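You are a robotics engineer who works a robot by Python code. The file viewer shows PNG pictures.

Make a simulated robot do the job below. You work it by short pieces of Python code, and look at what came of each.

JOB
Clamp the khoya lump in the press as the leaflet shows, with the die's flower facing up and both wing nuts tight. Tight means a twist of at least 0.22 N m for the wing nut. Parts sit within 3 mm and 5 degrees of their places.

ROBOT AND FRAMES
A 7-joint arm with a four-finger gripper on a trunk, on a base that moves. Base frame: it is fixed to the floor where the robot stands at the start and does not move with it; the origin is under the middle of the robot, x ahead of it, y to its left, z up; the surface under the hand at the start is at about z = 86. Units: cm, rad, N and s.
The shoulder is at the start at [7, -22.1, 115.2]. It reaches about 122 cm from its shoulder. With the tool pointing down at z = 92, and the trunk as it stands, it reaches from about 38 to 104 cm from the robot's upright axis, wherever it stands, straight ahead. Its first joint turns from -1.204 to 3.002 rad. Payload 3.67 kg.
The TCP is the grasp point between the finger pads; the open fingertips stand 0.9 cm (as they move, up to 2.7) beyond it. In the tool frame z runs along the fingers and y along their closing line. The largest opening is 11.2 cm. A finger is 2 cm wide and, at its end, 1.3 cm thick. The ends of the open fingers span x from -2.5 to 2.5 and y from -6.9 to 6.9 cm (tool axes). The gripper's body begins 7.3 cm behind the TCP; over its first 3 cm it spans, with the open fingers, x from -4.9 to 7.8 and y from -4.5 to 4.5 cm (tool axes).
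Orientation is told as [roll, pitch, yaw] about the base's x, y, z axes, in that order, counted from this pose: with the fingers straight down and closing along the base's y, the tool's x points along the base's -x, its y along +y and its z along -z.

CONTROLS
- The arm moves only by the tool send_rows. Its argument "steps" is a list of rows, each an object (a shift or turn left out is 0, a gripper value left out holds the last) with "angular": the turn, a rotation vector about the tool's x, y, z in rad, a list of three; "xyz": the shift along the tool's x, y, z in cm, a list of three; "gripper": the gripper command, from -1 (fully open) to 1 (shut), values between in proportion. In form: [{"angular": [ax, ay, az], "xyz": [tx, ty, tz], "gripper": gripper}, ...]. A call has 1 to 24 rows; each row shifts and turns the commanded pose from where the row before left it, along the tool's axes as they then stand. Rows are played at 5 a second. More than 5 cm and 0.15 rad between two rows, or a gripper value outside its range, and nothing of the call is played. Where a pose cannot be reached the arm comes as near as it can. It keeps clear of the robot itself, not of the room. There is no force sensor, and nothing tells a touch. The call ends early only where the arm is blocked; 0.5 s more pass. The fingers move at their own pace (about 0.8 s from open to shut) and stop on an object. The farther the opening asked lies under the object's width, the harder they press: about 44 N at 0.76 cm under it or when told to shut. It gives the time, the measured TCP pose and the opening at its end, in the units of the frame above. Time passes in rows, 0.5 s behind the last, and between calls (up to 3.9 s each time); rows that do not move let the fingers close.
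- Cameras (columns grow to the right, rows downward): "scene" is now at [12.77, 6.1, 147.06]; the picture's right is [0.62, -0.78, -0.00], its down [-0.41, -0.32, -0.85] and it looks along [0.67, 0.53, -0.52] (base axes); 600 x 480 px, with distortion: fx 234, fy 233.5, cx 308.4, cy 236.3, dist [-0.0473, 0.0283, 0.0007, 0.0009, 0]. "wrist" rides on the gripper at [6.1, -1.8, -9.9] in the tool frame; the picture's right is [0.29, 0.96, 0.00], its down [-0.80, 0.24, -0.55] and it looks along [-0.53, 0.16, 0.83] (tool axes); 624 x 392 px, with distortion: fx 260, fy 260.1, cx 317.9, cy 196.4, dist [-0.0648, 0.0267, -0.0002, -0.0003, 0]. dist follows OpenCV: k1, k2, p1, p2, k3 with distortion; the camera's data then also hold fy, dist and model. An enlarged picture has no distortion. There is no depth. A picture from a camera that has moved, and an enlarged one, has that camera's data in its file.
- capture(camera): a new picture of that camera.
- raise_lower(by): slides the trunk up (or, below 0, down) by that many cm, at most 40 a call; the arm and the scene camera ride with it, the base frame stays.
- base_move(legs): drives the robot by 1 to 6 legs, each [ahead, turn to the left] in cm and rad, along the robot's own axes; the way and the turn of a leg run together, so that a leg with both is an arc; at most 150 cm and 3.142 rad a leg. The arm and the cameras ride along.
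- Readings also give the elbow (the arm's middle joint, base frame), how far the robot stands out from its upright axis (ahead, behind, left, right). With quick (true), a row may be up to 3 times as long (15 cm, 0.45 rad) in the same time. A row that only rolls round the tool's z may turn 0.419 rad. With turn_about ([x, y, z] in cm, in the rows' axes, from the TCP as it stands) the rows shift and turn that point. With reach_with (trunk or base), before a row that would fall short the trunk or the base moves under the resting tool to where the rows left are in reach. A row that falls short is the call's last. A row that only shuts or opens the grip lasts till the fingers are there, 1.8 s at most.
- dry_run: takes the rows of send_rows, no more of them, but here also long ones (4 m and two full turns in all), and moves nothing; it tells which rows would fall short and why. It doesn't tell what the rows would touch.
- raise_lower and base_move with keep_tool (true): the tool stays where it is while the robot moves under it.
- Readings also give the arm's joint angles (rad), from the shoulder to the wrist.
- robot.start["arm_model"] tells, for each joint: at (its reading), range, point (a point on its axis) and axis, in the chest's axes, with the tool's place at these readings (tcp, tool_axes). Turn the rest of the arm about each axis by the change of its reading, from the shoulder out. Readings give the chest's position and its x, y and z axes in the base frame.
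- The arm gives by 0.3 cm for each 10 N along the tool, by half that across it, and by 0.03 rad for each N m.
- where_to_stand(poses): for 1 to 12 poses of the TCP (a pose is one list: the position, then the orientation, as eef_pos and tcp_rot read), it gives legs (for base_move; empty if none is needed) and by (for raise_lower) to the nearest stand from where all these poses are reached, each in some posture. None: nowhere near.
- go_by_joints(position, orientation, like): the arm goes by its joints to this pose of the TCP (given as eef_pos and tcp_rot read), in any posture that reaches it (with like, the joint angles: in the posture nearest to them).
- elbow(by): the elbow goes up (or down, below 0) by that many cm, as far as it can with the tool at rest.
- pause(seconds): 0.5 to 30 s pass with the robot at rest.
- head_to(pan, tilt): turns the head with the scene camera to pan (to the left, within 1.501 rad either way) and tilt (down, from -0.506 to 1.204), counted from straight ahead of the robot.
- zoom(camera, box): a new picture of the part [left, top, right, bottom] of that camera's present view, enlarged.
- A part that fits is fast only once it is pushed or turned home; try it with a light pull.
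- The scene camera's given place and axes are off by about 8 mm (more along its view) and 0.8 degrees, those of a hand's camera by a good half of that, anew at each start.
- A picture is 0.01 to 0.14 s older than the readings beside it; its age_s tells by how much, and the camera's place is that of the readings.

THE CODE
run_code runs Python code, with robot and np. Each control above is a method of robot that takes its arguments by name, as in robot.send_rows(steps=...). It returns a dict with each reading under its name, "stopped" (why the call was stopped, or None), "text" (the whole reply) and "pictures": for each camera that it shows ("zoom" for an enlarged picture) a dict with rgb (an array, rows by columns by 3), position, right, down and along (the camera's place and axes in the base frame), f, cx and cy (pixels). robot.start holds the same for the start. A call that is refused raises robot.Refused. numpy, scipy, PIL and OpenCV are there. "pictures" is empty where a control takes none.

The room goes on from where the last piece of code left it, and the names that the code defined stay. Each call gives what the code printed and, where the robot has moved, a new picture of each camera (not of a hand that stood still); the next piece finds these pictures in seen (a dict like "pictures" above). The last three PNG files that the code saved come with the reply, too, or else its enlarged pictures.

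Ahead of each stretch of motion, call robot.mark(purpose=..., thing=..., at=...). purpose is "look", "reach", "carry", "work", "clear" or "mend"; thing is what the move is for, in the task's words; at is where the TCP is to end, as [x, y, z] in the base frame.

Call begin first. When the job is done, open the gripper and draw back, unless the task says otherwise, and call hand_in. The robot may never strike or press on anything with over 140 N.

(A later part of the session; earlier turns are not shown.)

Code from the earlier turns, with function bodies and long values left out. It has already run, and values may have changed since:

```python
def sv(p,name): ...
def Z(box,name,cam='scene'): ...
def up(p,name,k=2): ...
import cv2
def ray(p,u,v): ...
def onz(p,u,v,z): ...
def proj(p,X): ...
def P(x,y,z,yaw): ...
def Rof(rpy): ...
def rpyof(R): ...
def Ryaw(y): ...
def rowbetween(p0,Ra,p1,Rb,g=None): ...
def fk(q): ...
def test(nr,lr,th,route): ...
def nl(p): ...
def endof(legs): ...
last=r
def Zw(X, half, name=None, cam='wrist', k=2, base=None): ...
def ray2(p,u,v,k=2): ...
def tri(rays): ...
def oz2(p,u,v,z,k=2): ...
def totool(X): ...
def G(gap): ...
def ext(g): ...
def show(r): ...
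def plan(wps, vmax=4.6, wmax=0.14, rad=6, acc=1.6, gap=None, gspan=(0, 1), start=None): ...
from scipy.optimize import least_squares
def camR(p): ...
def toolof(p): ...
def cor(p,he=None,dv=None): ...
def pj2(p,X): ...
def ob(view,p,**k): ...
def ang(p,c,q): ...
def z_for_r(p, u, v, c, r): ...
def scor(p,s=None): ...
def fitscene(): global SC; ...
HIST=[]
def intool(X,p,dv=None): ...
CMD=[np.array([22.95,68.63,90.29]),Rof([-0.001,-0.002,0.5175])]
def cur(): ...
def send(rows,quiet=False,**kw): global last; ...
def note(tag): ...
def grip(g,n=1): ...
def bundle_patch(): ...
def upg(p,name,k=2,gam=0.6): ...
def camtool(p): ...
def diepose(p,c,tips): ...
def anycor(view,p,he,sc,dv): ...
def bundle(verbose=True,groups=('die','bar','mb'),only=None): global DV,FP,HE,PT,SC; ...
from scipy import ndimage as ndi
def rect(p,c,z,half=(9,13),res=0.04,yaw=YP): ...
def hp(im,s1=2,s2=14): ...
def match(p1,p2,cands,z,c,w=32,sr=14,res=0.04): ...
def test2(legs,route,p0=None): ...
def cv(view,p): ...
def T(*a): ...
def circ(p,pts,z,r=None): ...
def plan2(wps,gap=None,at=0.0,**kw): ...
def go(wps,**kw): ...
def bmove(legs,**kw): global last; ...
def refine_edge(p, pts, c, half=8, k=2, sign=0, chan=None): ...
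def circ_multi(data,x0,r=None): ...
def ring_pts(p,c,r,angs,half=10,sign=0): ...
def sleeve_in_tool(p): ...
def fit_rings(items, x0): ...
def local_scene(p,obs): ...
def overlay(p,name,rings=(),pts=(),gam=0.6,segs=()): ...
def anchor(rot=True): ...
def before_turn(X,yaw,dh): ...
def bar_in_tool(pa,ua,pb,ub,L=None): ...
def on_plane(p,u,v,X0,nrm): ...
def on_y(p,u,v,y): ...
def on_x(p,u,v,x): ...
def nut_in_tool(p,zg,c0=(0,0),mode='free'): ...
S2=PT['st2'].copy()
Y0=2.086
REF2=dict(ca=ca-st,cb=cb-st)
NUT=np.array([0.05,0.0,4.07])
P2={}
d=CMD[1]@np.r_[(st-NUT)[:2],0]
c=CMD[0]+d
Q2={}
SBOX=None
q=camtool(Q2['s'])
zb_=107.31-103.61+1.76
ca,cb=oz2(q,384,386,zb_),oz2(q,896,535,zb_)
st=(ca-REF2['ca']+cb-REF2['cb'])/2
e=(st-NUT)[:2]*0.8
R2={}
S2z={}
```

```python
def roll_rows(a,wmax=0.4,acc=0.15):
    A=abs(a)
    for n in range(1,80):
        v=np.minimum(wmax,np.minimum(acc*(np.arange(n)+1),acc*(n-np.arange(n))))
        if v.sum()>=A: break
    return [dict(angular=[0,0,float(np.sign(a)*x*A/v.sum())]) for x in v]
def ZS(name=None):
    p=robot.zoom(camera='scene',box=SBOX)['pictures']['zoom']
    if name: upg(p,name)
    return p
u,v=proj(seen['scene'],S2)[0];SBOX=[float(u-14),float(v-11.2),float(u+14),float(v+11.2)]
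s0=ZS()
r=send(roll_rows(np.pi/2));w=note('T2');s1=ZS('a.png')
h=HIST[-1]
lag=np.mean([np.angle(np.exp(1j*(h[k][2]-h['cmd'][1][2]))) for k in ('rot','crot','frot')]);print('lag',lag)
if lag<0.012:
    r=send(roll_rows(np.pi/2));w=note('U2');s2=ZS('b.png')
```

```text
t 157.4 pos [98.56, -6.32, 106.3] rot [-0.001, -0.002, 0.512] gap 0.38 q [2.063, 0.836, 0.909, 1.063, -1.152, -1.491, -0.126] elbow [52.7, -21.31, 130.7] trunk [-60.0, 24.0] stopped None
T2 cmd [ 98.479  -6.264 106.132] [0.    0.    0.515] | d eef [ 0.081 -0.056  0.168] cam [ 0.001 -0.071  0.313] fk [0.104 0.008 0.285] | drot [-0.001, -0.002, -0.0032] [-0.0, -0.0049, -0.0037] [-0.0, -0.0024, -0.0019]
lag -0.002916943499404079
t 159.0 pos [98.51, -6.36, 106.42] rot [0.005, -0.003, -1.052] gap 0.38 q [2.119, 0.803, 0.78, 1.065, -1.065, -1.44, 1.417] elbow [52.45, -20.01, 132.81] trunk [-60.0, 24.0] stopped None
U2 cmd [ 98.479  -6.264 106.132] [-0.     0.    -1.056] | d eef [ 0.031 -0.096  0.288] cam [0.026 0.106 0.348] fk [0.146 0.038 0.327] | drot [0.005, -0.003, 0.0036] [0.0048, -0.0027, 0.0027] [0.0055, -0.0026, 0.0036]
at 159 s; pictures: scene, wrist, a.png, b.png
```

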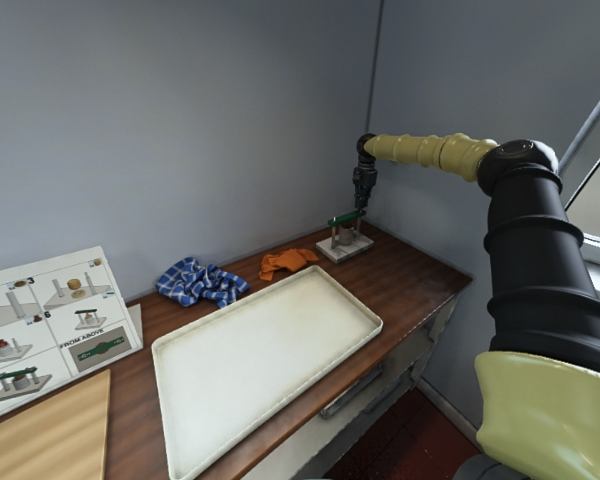

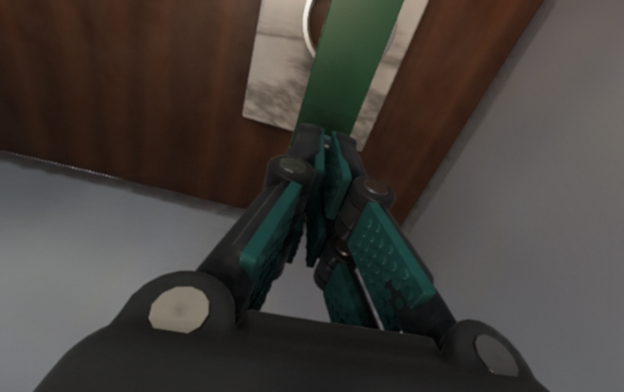

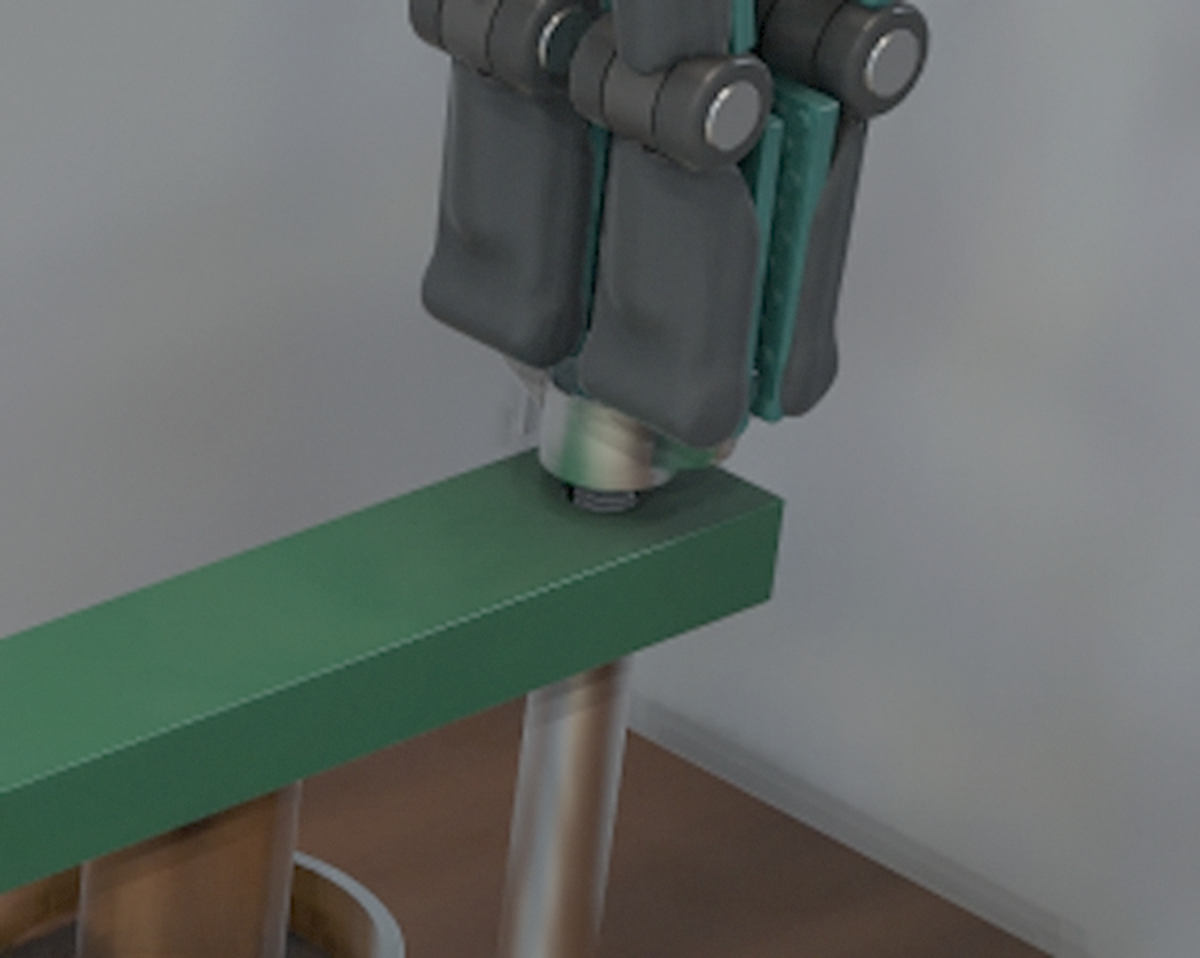

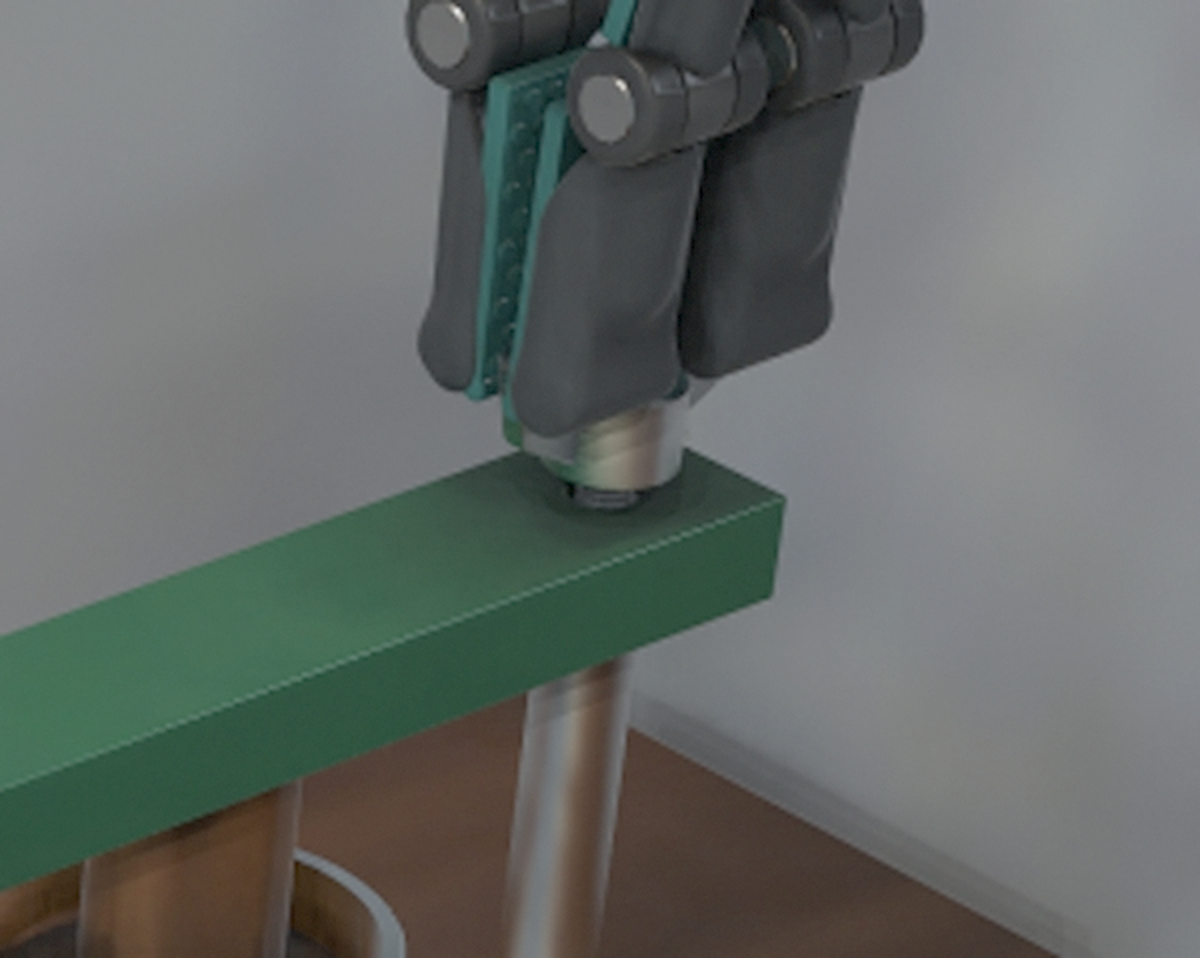

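```python
def tmatch(p0,p1,box,sr=25):
    g=lambda p:ndi.gaussian_filter(p['rgb'].astype(np.float32).mean(2),0.7)
    a,b=g(p0),g(p1);l,t,r_,bt=[v//2 for v in box];T_=a[t:bt,l:r_];y0,x0=max(t-sr,0),max(l-sr,0)
    m=cv2.matchTemplate(b[y0:bt+sr,x0:r_+sr],T_,cv2.TM_CCOEFF_NORMED);k=np.unravel_index(m.argmax(),m.shape)
    def sub(a,b,c): return 0.5*(a-c)/(a-2*b+c)
    try: dy=sub(m[k[0]-1,k[1]],m[k],m[k[0]+1,k[1]]);dx=sub(m[k[0],k[1]-1],m[k],m[k[0],k[1]+1])
    except IndexError: dx=dy=0
    return np.array([2*(k[1]+dx+x0-l),2*(k[0]+dy+y0-t)]),float(m[k])
BARBOX=(700,470,820,630);HUBBOX=(590,450,700,496)
def hubshift(p): a,c1=tmatch(s2,p,BARBOX);b,c2=tmatch(s2,p,HUBBOX);return (b-a),round(c1,2),round(c2,2)
print('start',hubshift(s0))
r=send([dict(xyz=[0,0,-0.3]),dict(xyz=[0,0,-0.25])]);w=note('V2');s3=ZS('a.png');hs=hubshift(s3);print('pulled',hs)
print('finger',tmatch(s2,s3,(520,200,700,440))[0]-tmatch(s2,s3,BARBOX)[0])
```

```text
start (array([-0.755, -3.013]), 1.0, 0.99)
t 159.5 pos [98.52, -6.36, 106.42] rot [0.001, -0.002, -1.053] gap 0.38 q [2.122, 0.801, 0.777, 1.065, -1.063, -1.443, 1.417] elbow [52.24, -20.11, 132.89] trunk [-60.0, 24.0] stopped None
V2 cmd [ 98.479  -6.264 106.682] [-0.     0.    -1.056] | d eef [ 0.041 -0.096 -0.262] cam [ 0.045  0.062 -0.301] fk [ 0.028  0.087 -0.199] | drot [0.001, -0.002, 0.0026] [0.0019, -0.0038, 0.0025] [0.0024, -0.0028, 0.004]
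pulled (array([-0.235, -0.144]), 1.0, 0.99)
finger [-1.983  0.181]
at 160 s; pictures: scene, wrist, a.png
```

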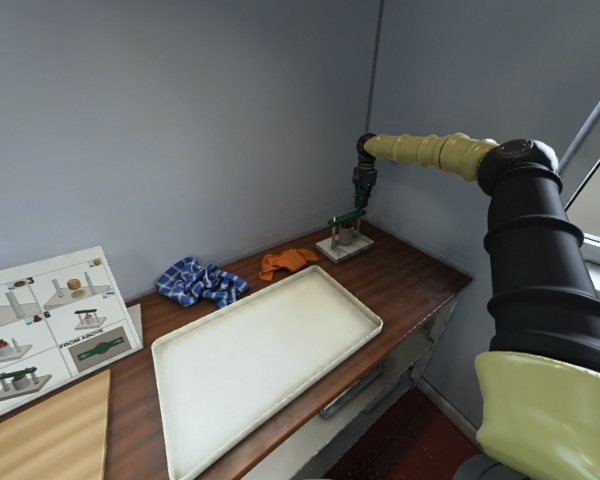

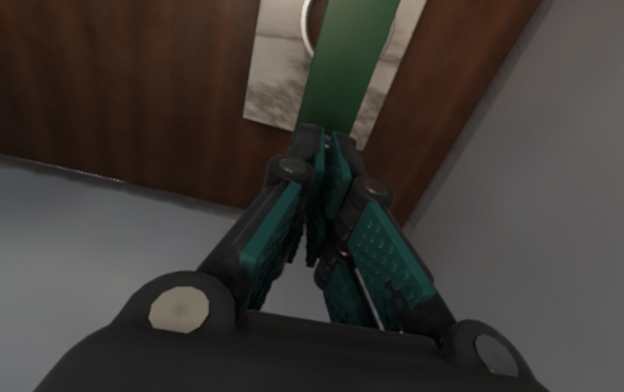

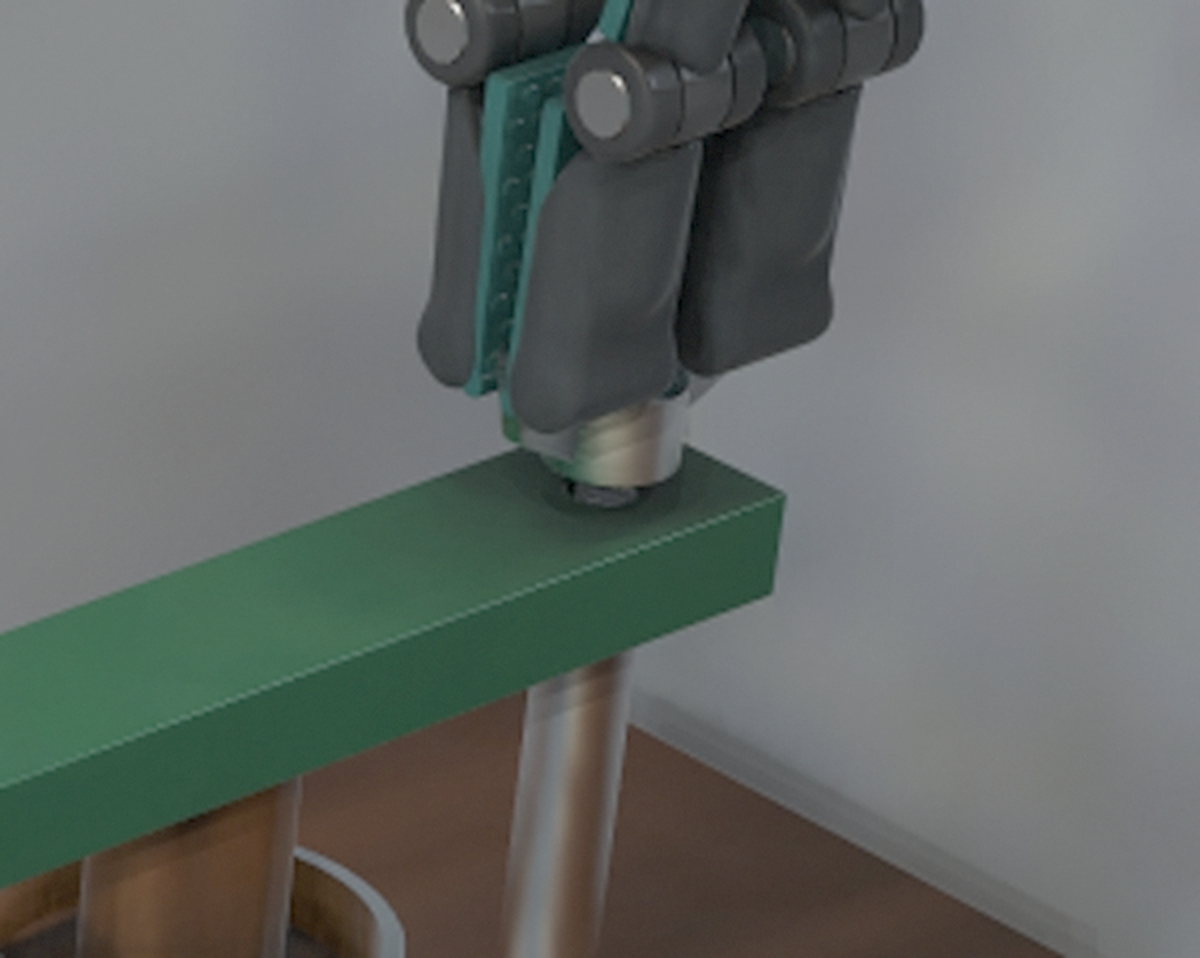

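```python
rows=[dict(xyz=[0,0,0.24],gripper=G(5.5)),dict(),dict()]+roll_rows(-np.pi,acc=0.2)
r=send(rows);wW2=note('W2');W2={}
W2['n']=Z([255,105,375,215],'a.png','wrist');upg(W2['n'],'a.png');s4=ZS('b.png');print(hubshift(s4))
```

```text
t 162.4 pos [98.55, -6.36, 106.44] rot [-0.008, -0.008, 2.085] gap 5.47 q [2.007, 0.862, 1.042, 1.061, -1.232, -1.541, -1.679] elbow [53.0, -21.91, 128.47] trunk [-60.0, 24.0] stopped None
W2 cmd [ 98.479  -6.264 106.442] [0.    0.    2.086] | d eef [ 0.071 -0.096 -0.002] cam [-0.017 -0.095 -0.109] fk [ 0.091  0.131 -0.023] | drot [-0.008, -0.008, -0.001] [-0.0067, -0.005, -0.0012] [-0.0068, -0.0048, -0.0014]
(array([-6.763, -2.334]), 0.92, 0.82)
at 162 s; pictures: scene, wrist, a.png, b.png
```

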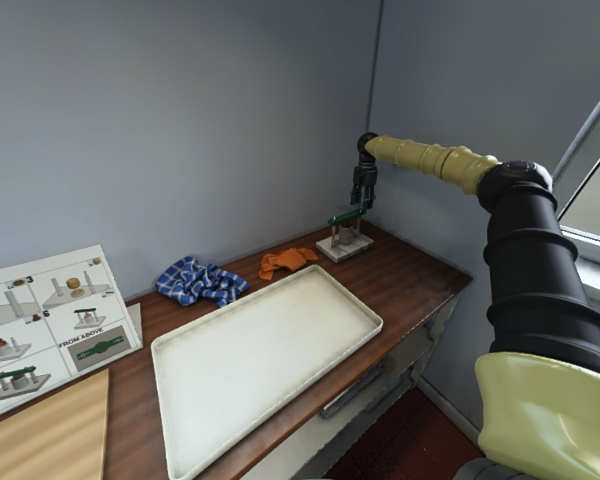

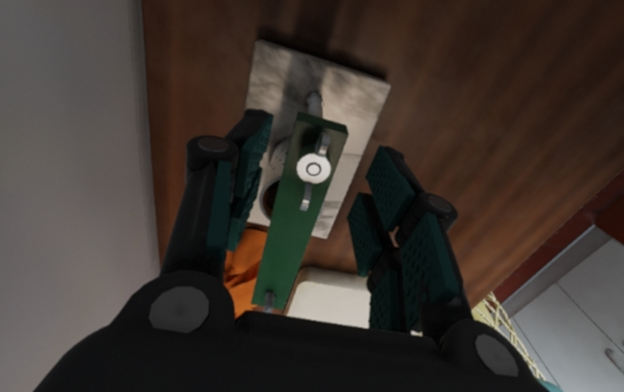

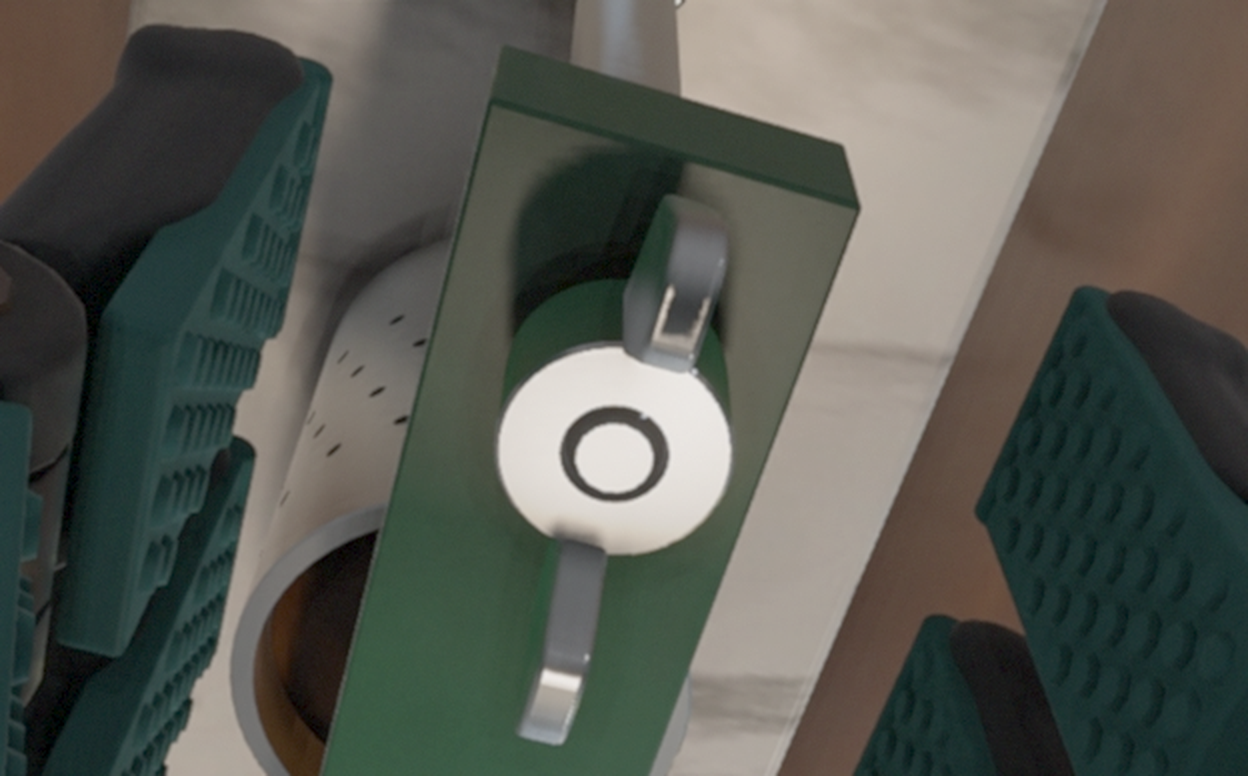

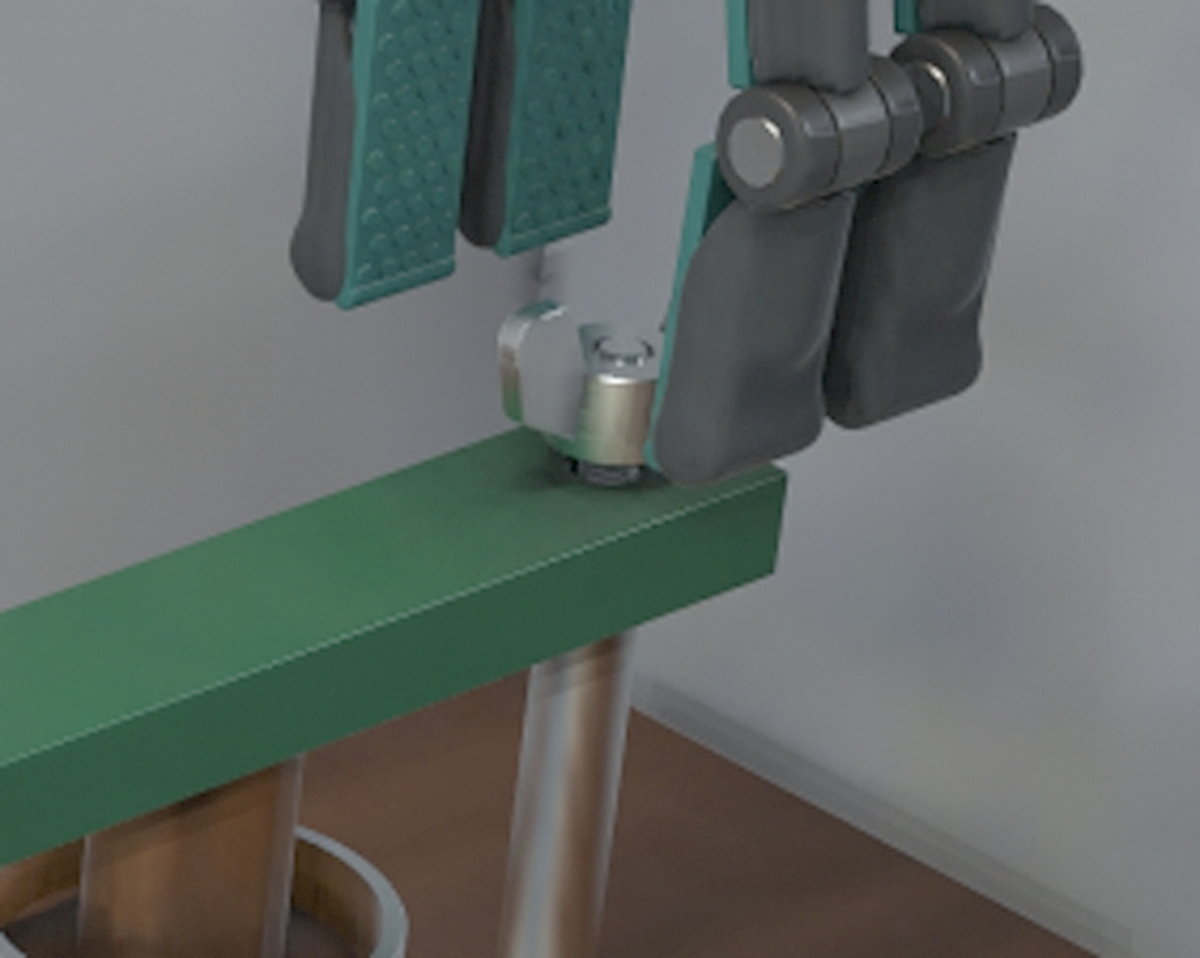

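```python
print(r['chest axes'],r['chest position'])
def nut_meas(p,z0,show=None):
    q=camtool(p);c=np.array([0,0,z0]);ang=np.radians([40,55,70,85,100,115,130,145,215,230,245,260,275,290,305,320])
    for it,half in enumerate((16,8,5)):
        pts=ring_pts(q,c,0.95,ang,half=half)
        X=np.array([oz2(q,u,v,c[2])[:2] for u,v in pts])
        s=least_squares(lambda x:np.linalg.norm(X-x[:2],axis=1)-x[2],np.r_[c[:2],0.95],loss='soft_l1',f_scale=0.01);c=np.r_[s.x[:2],z0]
    return s.x,np.median(abs(s.fun)),pts
q=camtool(W2['n'])
print(nut_meas(W2['n'],2.88)[:2])
hole=circ(q,refine_edge(W2['n'],[(560,453),(576,420),(615,406),(669,453),(653,487),(615,501),(576,487)],(615,453),half=5,sign=1),2.84)
tipp=refine_edge(W2['n'],[(575,457),(587,432),(615,422),(643,432),(655,457),(643,483),(615,492),(587,483)],(615,457),half=5,sign=-1)
print('hole',hole,[circ(q,tipp,z)[0] for z in (2.7,2.75,2.8,2.85)])
a,b=oz2(q,697,265,1.8),oz2(q,546,715,1.8);print(a,b,np.arctan2(*(a-b)[1::-1]))
ca,cb=oz2(q,491,102,4.6),oz2(q,860,208,4.6);print(np.linalg.norm(ca-cb),ca-REF2['ca'],cb-REF2['cb'])
```

```text
[[0.9596, 0.2814, -0.0005], [-0.2814, 0.9596, 0.0012], [0.0008, -0.001, 1.0]] [-2.73, 23.66, 114.93]
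(array([ 0.022, -0.057,  0.926]), np.float64(0.0010391257194430903))
hole (array([ 0.046, -0.064,  0.43 ]), np.float64(0.0026075566221294712)) [array([ 0.084, -0.076,  0.304]), array([ 0.058, -0.069,  0.305]), array([ 0.033, -0.062,  0.307]), array([ 0.007, -0.055,  0.308])]
[ 2.129 -0.074  1.8  ] [-1.828 -0.084  1.8  ] 0.00247685445551867
3.1519657973715445 [ 0.04  -0.046  2.84 ] [ 0.058 -0.044  2.84 ]
at 162 s; pictures: none, as the robot has not moved
```

```python
w=robot.capture(camera='wrist')['pictures']['wrist'];upg(w,'w.png')
p=Z([255,105,375,215],'wz.png','wrist')
print(nut_meas(p,2.84)[:2])
s=ZS('sz.png')
print(PT)
```

```text
(array([ 0.043, -0.063,  0.925]), np.float64(0.0008026574948128418))
{'bar_c1': array([16.968, 74.521, 89.423]), 'bar_c2': array([19.648, 76.106, 89.436]), 'bar_c3': array([ 7.703, 90.37 , 89.436]), 'bar_c4': array([10.426, 91.973, 89.428]), 'bar_h1': array([17.323, 77.005, 89.446]), 'bar_h2': array([10.05 , 89.471, 89.437]), 'die': array([22.911, 68.745, 88.518]), 'die_0': array([22.519, 66.55 , 88.515]), 'die_1': array([21.473, 67.041, 88.517]), 'die_10': array([24.616, 67.297, 88.522]), 'die_11': array([23.672, 66.643, 88.522]), 'die_2': array([20.808, 67.99 , 88.524]), 'die_3': array([20.714, 69.144, 88.524]), 'die_4': array([21.213, 70.197, 88.513]), 'die_5': array([22.167, 70.864, 88.51 ]), 'die_6': array([23.302, 70.954, 88.517]), 'die_7': array([24.359, 70.453, 88.521]), 'die_8': array([25.035, 69.491, 88.515]), 'die_9': array([25.118, 68.339, 88.51 ]), 'n2': array([14.803, 96.923, 88.242]), 'mb_c1': array([83.569,  5.986, 88.505]), 'mb_c2': array([ 94.247, -12.911,  88.515]), 'mb_c3': array([106.276,  -6.189,  88.516]), 'pin': array([94.937, -0.062, 89.725]), 'sh2': array([ 98.508,  -6.336, 100.188]), 'st2': array([ 98.515,  -6.322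, 103.607]), 'plg': array([36.907, 72.581, 92.44 ]), 'st1': array([ 91.374,   6.25 , 103.621]), 'n1': array([ 24.403, 102.847,  88.314])}
at 162 s; pictures: w.png, wz.png, sz.png
```

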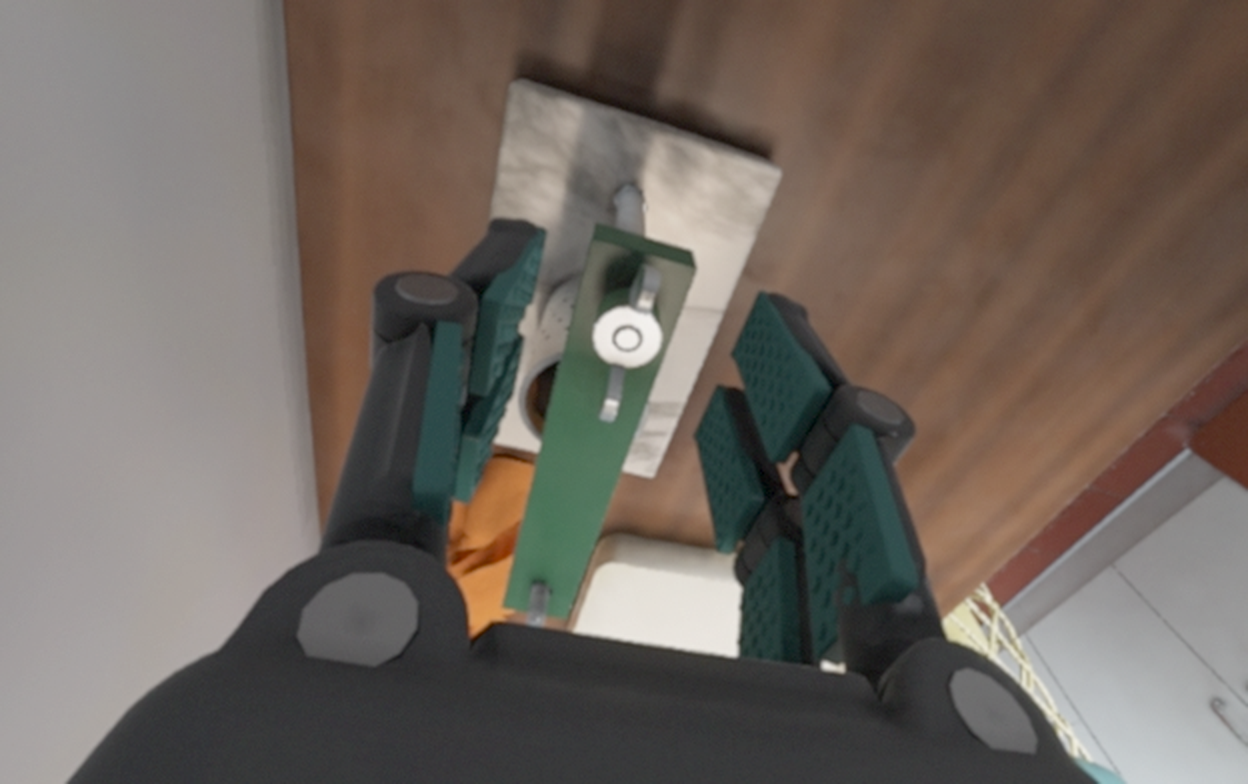

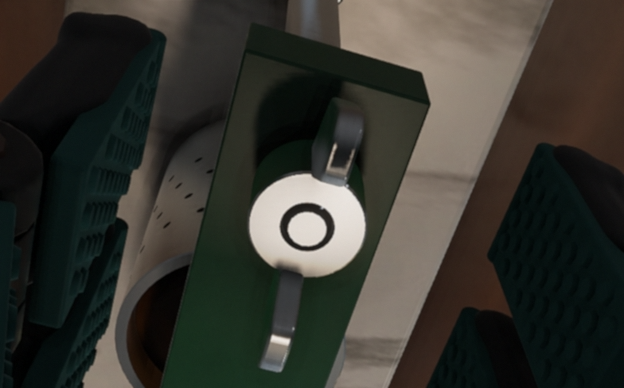

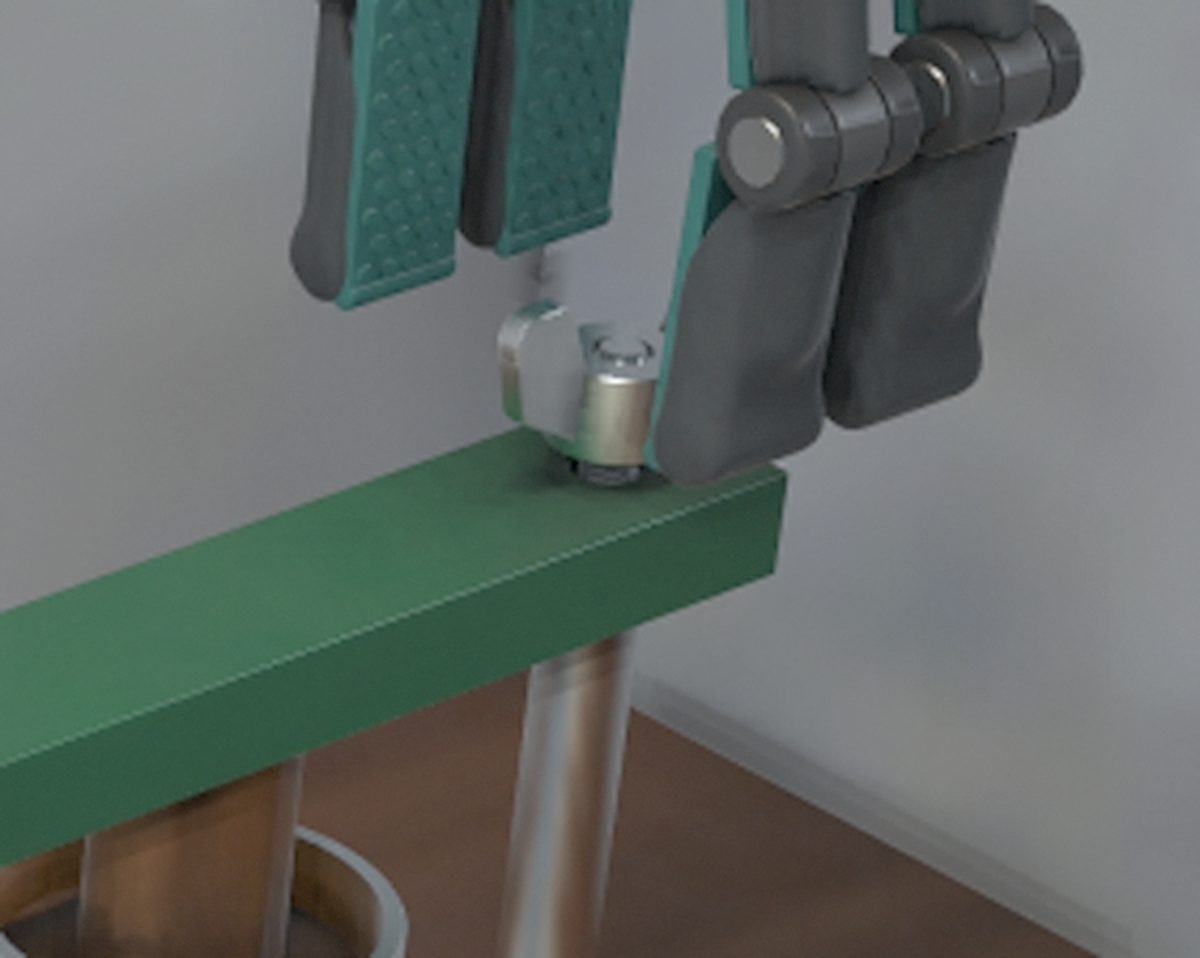

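```python
def lag():
    h=HIST[-1];e=h['cmd'][1][2]
    return float(np.mean([np.angle(np.exp(1j*(h[k][2]-e))) for k in ('rot','crot','frot')]))
def turn(a,tag,grip=True):
    rows=([dict(gripper=1)] if grip else [])+roll_rows(a)
    r=send(rows,quiet=True);w=note(tag);print('  gap',r['finger_gap'],'lag',round(lag(),4),'stopped',r['stopped']);return w
def back(a,feed,tag,dx=0,dy=0):
    rr=roll_rows(-a);rr[-1]['xyz']=[dx,dy,feed]
    r=send([dict(gripper=G(5.5))]+rr,quiet=True);w=note(tag)
    p=Z([255,105,375,215],tag+'.png','wrist');print('  nut',nut_meas(p,2.84)[:2],'lag',round(lag(),4));return w
print(roll_rows(np.pi))
robot.mark(purpose='work',thing='first wing nut',at=[98.5,-6.3,106.4])
w=turn(np.pi,'T2');ZS('s1.png')
w=back(np.pi,0.06,'B2',dy=-0.04);ZS('s2.png')
```

```text
[{'angular': [0, 0, 0.14279966607226333]}, {'angular': [0, 0, 0.28559933214452665]}, {'angular': [0, 0, 0.3807991095260356]}, {'angular': [0, 0, 0.3807991095260356]}, {'angular': [0, 0, 0.3807991095260356]}, {'angular': [0, 0, 0.3807991095260356]}, {'angular': [0, 0, 0.3807991095260356]}, {'angular': [0, 0, 0.3807991095260356]}, {'angular': [0, 0, 0.28559933214452665]}, {'angular': [0, 0, 0.14279966607226333]}]
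T2 cmd [ 98.479  -6.264 106.442] [-0.     0.    -1.056] | d eef [ 0.051 -0.076 -0.072] cam [ 0.105 -0.028 -0.088] fk [ 0.063 -0.133  0.053] | drot [0.006, -0.006, -0.0064] [0.0042, -0.0052, -0.0059] [0.0063, -0.004, -0.0058]
  gap 0.41 lag -0.006 stopped None
B2 cmd [ 98.516  -6.249 106.382] [ 0.    -0.     2.086] | d eef [-0.016  0.019 -0.082] cam [-0.063  0.077  0.001] fk [-0.022 -0.038  0.064] | drot [-0.003, 0.001, -0.002] [-0.0023, -0.0004, -0.003] [-0.0028, 0.0009, -0.0011]
  nut (array([0.119, 0.087, 0.922]), np.float64(0.0006137125518035913)) lag -0.002
at 169 s; pictures: scene, wrist, s1.png, B2.png, s2.png
```

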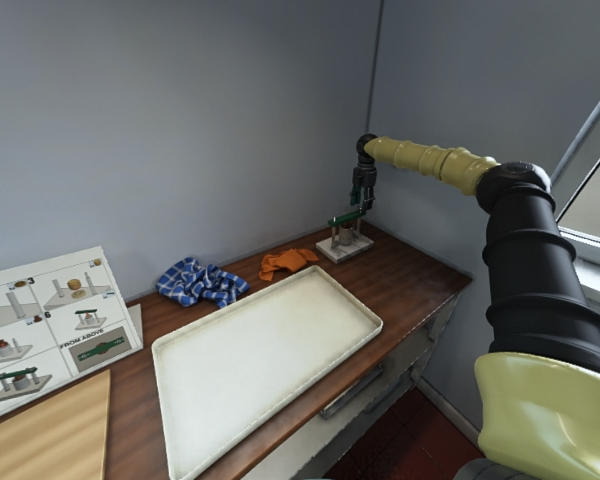

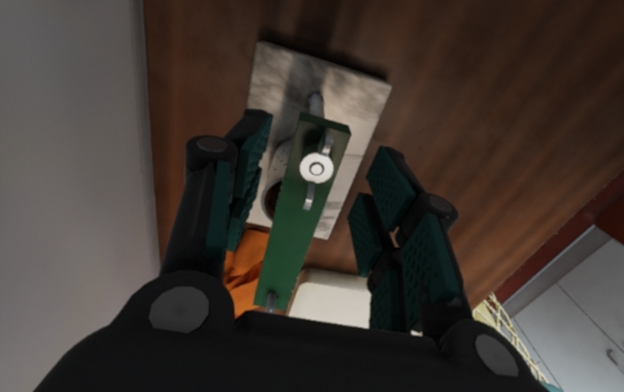

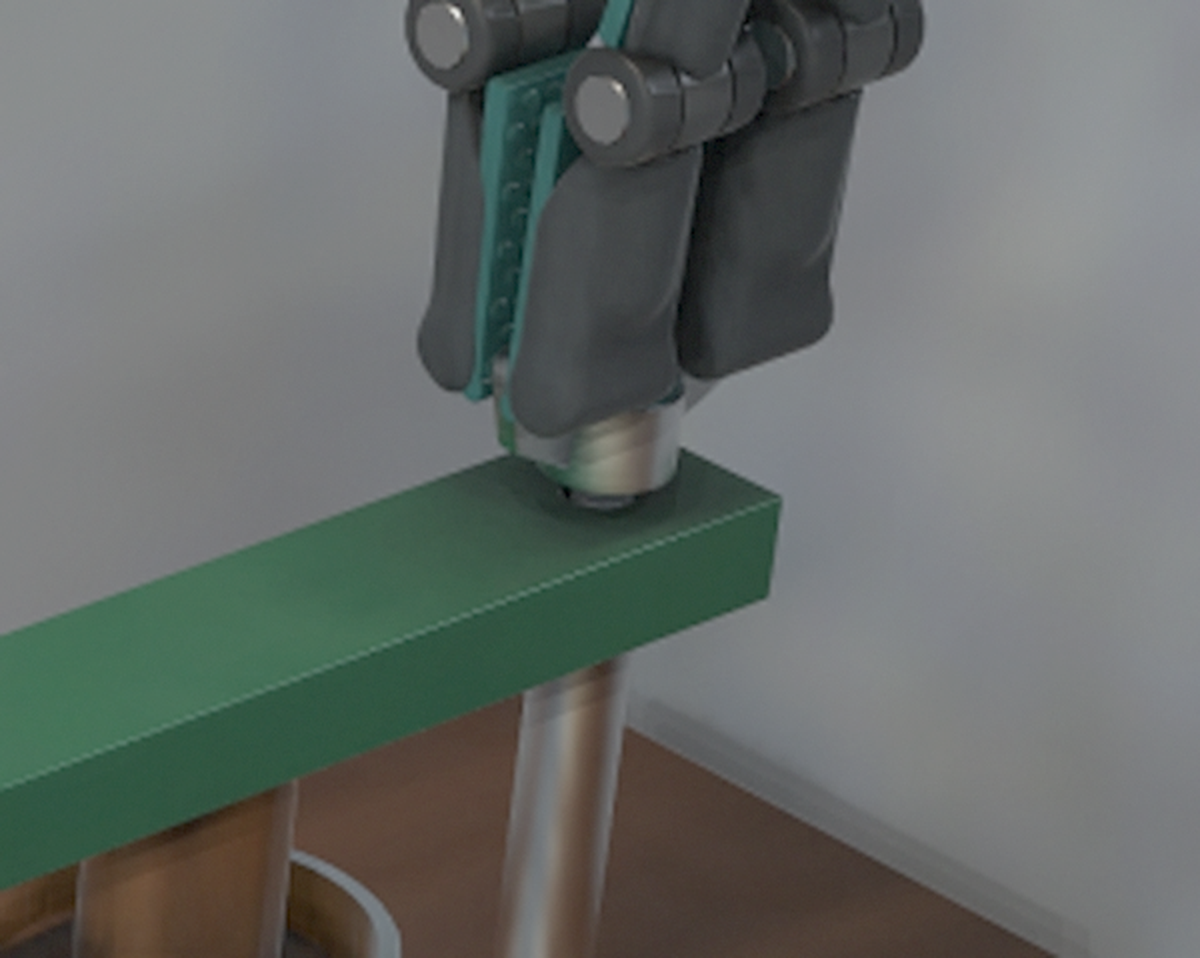

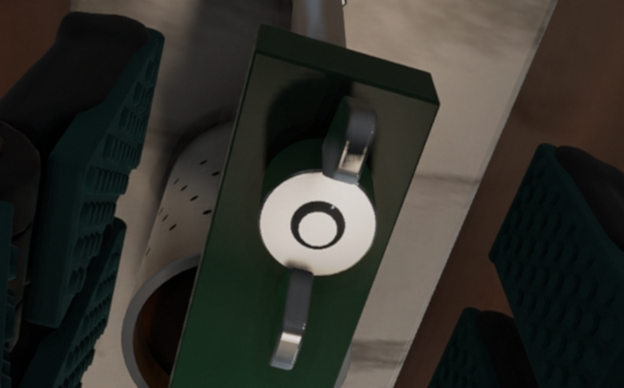

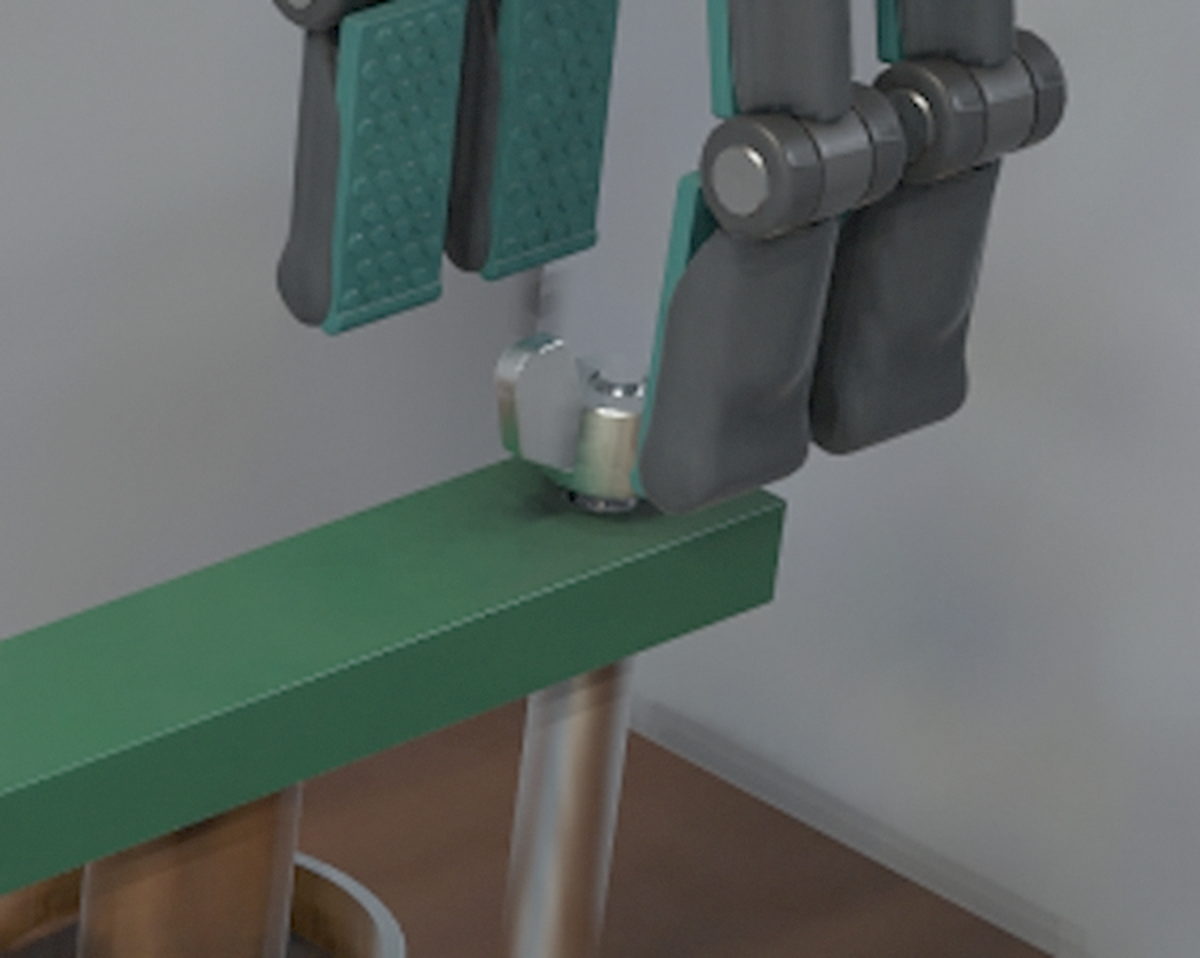

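```python
p2=robot.zoom(camera='wrist',box=[296,142,336,192])['pictures']['zoom'];upg(p2,'tip.png');print(p2['rgb'].shape,p2['f'])
```

```text
(388, 624, 3) 2013.0
at 169 s; pictures: tip.png
```

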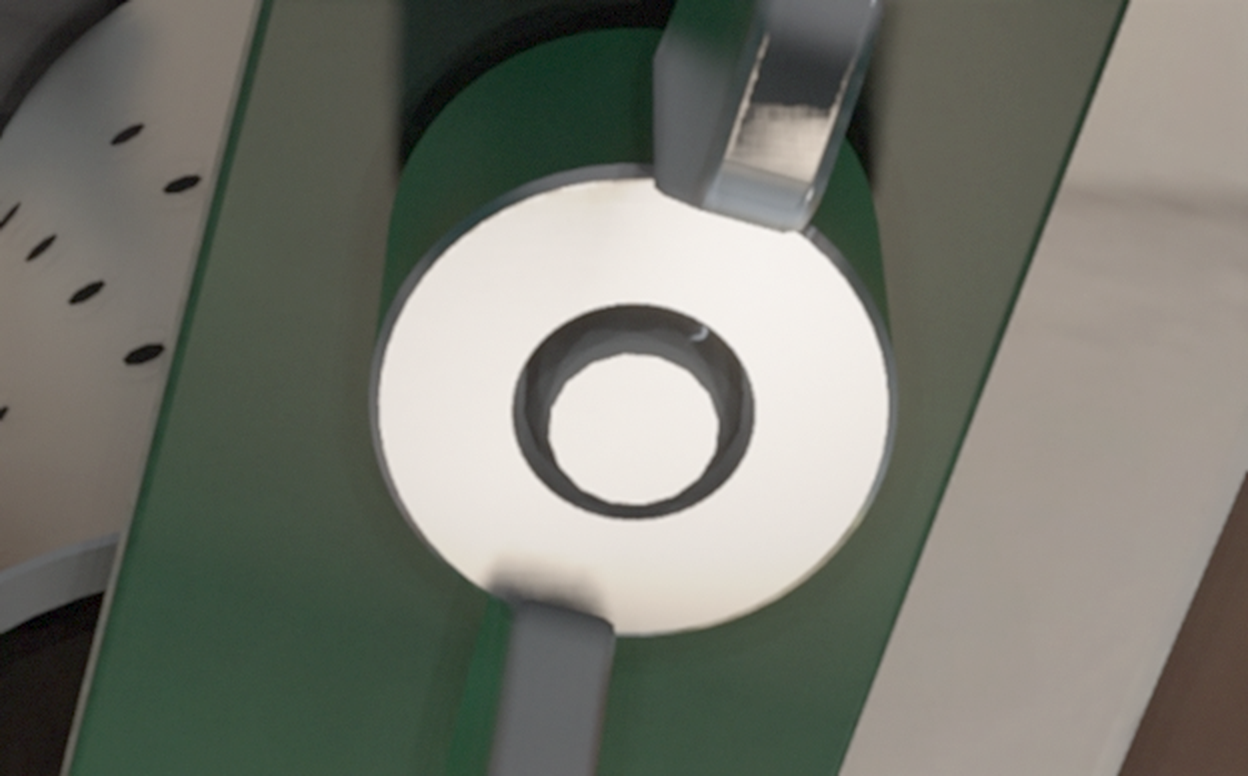

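```python
def tipmeas(name=None,z0=2.84,c0=None):
    p=robot.zoom(camera='wrist',box=[296,142,336,192])['pictures']['zoom']
    if name: upg(p,name)
    q=camtool(p);g=p['rgb'].astype(float).mean(2);thr=0.8*np.percentile(g,97)
    lab,n=ndi.label(g>thr);ar=ndi.sum(g>thr,lab,range(1,n+1));hub=lab==(1+np.argmax(ar))
    filled=ndi.binary_fill_holes(hub);inner=filled&~hub
    def cen(m,z):
        vv,uu=np.nonzero(m&~ndi.binary_erosion(m));X=np.array([oz2(q,2*u+.5,2*v+.5,z)[:2] for u,v in zip(uu,vv)]);return X
    def fit(X,r0,fix=False):
        s=least_squares(lambda x:np.linalg.norm(X-x[:2],axis=1)-(r0 if fix else x[2]),np.r_[X.mean(0),r0],loss='cauchy',f_scale=0.005);return s.x
    H=fit(cen(filled,z0),0.92)
    out=dict(hub=H.round(3))
    tipm=inner&(g>thr)
    if tipm.sum()>500:
        l2,n2=ndi.label(tipm);tipm=l2==(1+np.argmax(ndi.sum(tipm,l2,range(1,n2+1))))
        T=fit(cen(tipm,z0),0.3);out['tip']=T.round(3)
    else:
        # tip merged with the hub face: use the far rim of the dark crescent
        X=cen(inner,z0);d=H[:2]-q['position'][:2];d/=np.linalg.norm(d);t=(X-H[:2])@d;s=(X-H[:2])@np.array([-d[1],d[0]])
        m=(abs(s)<0.05);T=np.r_[H[:2]+d*(t[m].max()+0.305),0.305];out['tip2']=T.round(3)
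    d=H[:2]-q['position'][:2];L=np.linalg.norm(d);d/=L
    out['prot']=round(float((T[:2]-H[:2])@d/L*(z0-q['position'][2])),3)
    return out
print(tipmeas())
```

```text
{'hub': array([0.12 , 0.09 , 0.899]), 'tip': array([0.055, 0.108, 0.293]), 'prot': 0.128}
at 169 s; pictures: 397_zoom.png
```

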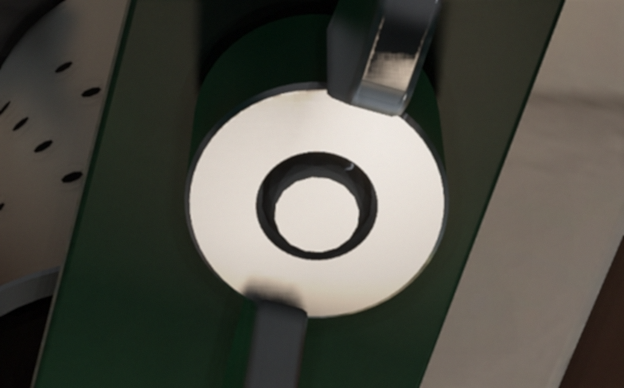

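```python
def back(a,feed,tag,dx=0,dy=0,name=None):
    rr=roll_rows(-a);rr[-1]['xyz']=[dx,dy,feed]
    r=send([dict(gripper=G(5.5))]+rr,quiet=True);w=note(tag)
    m=tipmeas(name);print('  ',m,'lag',round(lag(),4));return m
for i in (3,4,5):
    w=turn(np.pi,'T%d'%i)
    if lag()>0.015 or last['stopped']: break
    m=back(np.pi,0.0625,'B%d'%i,dx=0.04 if i==3 else 0,dy=0.02 if i==3 else 0,name='tip.png')
    if m['prot']>0.36 or np.hypot(*m['hub'][:2])>0.25: break
ZS('s2.png');
```

```text
T3 cmd [ 98.516  -6.249 106.382] [-0.     0.    -1.056] | d eef [-0.016 -0.111 -0.132] cam [ 0.024 -0.133 -0.243] fk [ 0.1   -0.062 -0.018] | drot [0.003, -0.003, -0.0074] [0.0034, -0.0029, -0.0071] [0.0032, -0.0036, -0.0062]
  gap 0.42 lag -0.0069 stopped None
B3 cmd [ 98.512  -6.294 106.319] [0.    0.    2.086] | d eef [0.038 0.174 0.001] cam [ 0.052 -0.071  0.075] fk [0.033 0.155 0.107] | drot [-0.004, -0.001, 0.002] [-0.0057, -0.0033, 0.0025] [-0.0043, -0.0015, 0.0026]
   {'hub': array([-0.   ,  0.053,  0.903]), 'tip': array([-0.101,  0.079,  0.296]), 'prot': 0.195} lag 0.0024
T4 cmd [ 98.512  -6.294 106.319] [-0.     0.    -1.056] | d eef [ 0.068  0.024 -0.189] cam [-0.088 -0.01  -0.057] fk [ 0.011 -0.087 -0.131] | drot [0.002, -0.003, -0.0004] [0.0011, -0.0026, -0.0015] [0.002, -0.003, -0.0024]
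  gap 0.38 lag -0.0014 stopped None
B4 cmd [ 98.512  -6.294 106.257] [ 0.    -0.     2.086] | d eef [-0.002  0.144  0.023] cam [0.125 0.033 0.096] fk [-0.051  0.035 -0.117] | drot [-0.003, -0.007, 0.001] [-0.0043, -0.0074, -0.003] [-0.0028, -0.0073, -0.0025]
   {'hub': array([0.119, 0.024, 0.902]), 'tip2': array([-0.021,  0.066,  0.305]), 'prot': 0.28} lag -0.0015
T5 cmd [ 98.512  -6.294 106.257] [-0.     0.    -1.056] | d eef [ 0.018 -0.096 -0.027] cam [-0.052 -0.075 -0.216] fk [ 0.019 -0.089  0.032] | drot [0.005, -0.002, -0.0044] [0.005, -0.0045, -0.0052] [0.0067, -0.0041, -0.0047]
  gap 0.41 lag -0.0048 stopped None
B5 cmd [ 98.512  -6.294 106.194] [ 0.    -0.     2.086] | d eef [ 0.048 -0.056 -0.014] cam [ 0.023 -0.043 -0.055] fk [ 0.085 -0.027 -0.102] | drot [-0.002, -0.003, 0.0] [-0.0038, -0.0019, 0.0004] [-0.0031, -0.0025, 0.001]
   {'hub': array([0.025, 0.038, 0.901]), 'tip2': array([-0.147,  0.088,  0.305]), 'prot': 0.338} lag 0.0005
at 188 s; pictures: scene, wrist, tip.png, s2.png
```

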